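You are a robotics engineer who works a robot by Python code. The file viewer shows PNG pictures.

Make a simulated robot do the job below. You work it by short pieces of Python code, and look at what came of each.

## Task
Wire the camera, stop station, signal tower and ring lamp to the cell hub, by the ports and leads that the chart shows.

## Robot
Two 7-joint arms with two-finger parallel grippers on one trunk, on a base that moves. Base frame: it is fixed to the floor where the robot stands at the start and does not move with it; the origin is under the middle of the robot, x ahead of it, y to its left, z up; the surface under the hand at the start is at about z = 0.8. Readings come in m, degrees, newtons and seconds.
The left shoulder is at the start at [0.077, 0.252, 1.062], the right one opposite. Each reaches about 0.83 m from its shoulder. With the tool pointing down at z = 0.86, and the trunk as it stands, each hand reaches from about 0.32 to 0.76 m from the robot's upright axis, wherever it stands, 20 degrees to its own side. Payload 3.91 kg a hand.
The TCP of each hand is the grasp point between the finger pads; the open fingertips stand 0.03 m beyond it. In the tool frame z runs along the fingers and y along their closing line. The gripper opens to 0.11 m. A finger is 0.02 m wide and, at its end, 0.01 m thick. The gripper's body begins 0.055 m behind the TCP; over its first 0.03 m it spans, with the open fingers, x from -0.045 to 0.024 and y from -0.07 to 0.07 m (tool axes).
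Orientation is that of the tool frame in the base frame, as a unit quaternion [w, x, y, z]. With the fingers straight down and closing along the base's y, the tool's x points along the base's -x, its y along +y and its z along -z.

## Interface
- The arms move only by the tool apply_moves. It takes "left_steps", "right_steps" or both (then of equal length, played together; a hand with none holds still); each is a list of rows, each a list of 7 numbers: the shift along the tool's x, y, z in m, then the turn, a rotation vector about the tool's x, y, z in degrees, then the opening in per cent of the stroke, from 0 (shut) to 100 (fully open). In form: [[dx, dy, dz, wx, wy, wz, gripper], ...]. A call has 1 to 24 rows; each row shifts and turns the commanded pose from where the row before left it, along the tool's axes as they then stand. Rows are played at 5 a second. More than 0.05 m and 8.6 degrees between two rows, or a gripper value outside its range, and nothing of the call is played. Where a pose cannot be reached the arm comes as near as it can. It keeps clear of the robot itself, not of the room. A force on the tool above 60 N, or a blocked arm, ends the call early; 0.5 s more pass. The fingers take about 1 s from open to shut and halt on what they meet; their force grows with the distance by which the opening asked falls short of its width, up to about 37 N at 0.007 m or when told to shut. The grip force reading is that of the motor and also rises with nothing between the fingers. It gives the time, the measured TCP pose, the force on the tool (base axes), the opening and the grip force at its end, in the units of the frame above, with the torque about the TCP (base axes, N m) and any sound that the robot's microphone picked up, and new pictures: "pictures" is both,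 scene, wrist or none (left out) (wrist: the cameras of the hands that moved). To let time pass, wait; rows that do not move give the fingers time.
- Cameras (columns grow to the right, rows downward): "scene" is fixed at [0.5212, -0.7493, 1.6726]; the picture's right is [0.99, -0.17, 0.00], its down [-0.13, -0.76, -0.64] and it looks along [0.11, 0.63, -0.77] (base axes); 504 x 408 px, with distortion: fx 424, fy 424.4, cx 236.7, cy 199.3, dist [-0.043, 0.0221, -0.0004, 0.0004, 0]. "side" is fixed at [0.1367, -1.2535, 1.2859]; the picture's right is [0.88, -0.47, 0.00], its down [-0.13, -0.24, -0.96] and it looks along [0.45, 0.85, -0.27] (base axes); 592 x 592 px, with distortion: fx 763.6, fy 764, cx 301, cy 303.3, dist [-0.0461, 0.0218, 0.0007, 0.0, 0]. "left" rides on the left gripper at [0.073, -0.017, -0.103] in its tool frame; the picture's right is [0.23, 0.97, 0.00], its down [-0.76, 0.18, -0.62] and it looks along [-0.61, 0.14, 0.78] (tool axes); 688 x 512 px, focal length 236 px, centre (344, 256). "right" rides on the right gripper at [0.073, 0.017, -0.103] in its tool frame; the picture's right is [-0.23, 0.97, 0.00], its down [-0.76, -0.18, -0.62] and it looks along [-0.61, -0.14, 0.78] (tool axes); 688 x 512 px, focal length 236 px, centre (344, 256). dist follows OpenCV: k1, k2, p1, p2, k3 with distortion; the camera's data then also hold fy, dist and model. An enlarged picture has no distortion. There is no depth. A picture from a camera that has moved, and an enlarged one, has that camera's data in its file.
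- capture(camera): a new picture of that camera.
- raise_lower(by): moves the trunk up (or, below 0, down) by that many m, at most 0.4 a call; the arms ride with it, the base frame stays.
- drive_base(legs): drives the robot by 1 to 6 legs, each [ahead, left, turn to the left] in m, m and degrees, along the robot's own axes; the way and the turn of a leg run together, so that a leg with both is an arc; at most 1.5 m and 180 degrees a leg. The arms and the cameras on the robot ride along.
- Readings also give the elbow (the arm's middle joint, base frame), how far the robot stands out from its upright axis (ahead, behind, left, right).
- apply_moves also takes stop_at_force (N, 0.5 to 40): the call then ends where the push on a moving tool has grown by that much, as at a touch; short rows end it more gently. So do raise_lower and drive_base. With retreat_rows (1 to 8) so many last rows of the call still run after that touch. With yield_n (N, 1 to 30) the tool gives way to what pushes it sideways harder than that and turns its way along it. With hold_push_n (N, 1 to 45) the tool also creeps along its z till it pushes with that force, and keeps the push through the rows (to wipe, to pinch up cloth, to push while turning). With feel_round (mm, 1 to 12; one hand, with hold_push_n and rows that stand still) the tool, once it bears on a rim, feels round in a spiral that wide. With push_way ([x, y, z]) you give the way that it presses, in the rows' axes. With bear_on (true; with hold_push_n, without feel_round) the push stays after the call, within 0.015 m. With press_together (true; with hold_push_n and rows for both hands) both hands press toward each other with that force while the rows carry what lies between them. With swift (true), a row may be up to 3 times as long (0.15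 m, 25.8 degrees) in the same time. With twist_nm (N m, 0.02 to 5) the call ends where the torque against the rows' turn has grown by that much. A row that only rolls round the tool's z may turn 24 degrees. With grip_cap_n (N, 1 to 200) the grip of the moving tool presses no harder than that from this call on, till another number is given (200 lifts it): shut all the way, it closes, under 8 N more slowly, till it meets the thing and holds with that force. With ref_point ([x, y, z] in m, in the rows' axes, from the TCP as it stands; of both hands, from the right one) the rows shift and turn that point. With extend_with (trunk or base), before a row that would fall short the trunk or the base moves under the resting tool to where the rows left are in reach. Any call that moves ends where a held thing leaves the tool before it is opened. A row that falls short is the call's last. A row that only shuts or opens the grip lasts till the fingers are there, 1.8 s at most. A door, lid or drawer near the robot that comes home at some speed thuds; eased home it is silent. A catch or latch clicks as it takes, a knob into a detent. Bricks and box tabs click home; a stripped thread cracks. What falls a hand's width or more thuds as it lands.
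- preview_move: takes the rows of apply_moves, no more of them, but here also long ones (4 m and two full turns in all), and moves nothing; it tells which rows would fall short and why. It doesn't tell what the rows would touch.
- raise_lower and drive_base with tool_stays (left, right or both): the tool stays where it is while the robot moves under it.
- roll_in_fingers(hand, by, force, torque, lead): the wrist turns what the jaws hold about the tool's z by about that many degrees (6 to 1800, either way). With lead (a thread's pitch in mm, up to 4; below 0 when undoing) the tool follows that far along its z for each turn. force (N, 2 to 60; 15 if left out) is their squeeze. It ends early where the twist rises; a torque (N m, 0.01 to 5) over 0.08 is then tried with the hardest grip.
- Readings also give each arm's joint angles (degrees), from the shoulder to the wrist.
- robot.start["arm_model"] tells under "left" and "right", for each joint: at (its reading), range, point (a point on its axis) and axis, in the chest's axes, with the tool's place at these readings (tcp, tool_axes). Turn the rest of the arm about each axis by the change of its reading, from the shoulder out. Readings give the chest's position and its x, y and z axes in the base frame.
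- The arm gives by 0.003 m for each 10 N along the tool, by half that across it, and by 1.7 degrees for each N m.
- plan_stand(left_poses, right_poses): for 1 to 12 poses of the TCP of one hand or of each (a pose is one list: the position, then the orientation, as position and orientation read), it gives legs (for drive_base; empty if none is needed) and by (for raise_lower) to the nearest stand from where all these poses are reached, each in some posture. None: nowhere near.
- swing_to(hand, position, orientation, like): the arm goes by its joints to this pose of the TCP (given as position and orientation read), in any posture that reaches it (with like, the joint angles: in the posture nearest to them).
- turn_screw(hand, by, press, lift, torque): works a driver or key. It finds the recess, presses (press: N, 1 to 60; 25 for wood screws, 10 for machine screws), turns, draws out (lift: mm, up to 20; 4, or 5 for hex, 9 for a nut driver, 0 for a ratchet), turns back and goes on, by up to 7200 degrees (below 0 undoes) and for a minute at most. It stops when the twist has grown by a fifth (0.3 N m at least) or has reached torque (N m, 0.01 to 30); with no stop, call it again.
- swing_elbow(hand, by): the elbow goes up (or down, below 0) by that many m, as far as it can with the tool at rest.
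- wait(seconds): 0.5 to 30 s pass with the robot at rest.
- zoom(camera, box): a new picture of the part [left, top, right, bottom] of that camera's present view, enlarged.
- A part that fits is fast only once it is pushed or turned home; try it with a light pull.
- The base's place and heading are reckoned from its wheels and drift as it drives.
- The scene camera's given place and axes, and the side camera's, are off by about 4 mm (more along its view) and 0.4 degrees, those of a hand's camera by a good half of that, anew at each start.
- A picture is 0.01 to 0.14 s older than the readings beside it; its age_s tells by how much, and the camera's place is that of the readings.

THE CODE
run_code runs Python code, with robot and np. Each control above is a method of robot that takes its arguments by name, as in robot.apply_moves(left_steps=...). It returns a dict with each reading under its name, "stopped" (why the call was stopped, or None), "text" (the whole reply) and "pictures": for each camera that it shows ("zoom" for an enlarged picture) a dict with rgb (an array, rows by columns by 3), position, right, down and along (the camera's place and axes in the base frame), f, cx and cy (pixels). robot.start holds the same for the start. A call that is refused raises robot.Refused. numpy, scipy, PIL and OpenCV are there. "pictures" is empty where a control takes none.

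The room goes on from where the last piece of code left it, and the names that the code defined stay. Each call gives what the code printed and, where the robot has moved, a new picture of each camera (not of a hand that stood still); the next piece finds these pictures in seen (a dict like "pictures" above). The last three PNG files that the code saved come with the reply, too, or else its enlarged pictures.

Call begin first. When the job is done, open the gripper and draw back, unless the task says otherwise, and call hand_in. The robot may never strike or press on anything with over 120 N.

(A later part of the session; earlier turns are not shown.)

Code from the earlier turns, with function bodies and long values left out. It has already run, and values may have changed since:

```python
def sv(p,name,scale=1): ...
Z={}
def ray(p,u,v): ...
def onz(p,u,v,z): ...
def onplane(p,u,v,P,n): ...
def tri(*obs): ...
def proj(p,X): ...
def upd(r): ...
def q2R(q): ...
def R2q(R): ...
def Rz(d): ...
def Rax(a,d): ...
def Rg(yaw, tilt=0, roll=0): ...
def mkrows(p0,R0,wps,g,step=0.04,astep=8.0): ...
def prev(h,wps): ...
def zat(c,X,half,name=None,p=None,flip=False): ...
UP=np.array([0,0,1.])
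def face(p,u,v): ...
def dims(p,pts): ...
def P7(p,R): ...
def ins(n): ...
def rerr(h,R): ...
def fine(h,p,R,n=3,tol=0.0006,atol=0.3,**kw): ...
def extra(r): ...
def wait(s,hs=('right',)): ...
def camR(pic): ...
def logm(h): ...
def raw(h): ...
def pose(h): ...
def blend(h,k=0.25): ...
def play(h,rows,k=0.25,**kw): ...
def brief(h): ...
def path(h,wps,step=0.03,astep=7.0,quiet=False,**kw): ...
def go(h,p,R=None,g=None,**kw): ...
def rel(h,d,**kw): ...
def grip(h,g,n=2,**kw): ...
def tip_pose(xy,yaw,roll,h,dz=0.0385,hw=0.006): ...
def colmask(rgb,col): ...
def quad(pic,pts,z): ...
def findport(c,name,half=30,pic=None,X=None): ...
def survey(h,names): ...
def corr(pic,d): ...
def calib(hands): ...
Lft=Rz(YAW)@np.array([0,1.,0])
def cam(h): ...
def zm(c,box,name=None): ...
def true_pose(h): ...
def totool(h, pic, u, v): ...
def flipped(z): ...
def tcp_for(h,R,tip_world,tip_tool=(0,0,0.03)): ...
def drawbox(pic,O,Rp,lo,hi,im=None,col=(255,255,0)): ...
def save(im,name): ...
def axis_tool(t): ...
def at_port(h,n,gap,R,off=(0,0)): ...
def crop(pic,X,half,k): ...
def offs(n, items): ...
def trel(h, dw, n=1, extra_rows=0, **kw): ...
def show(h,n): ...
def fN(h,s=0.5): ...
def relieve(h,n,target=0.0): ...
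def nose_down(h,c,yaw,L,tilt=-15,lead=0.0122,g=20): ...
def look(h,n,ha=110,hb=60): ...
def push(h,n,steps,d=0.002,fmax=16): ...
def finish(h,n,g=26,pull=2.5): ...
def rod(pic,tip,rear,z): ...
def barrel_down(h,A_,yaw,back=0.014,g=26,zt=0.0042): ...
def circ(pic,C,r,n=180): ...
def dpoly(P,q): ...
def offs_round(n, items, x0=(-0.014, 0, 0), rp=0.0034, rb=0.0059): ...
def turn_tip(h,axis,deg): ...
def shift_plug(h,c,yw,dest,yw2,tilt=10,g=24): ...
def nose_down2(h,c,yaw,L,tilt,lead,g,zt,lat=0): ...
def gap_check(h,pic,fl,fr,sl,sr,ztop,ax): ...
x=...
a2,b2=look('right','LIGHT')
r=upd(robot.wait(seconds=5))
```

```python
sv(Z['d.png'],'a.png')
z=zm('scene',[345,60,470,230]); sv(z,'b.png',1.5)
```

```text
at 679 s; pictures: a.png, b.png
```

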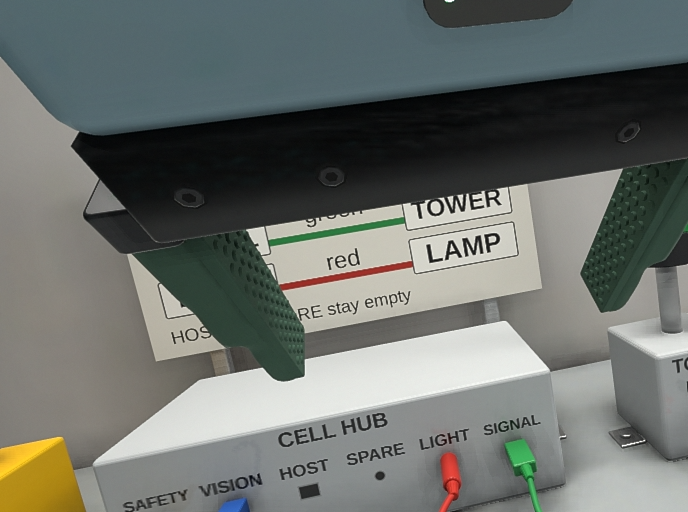

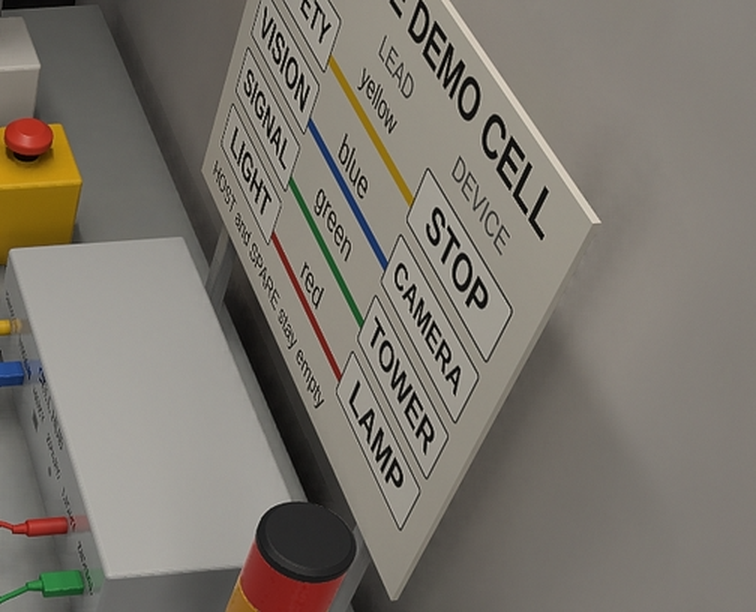

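Request:
hand_in()

```text
Handed in.
```

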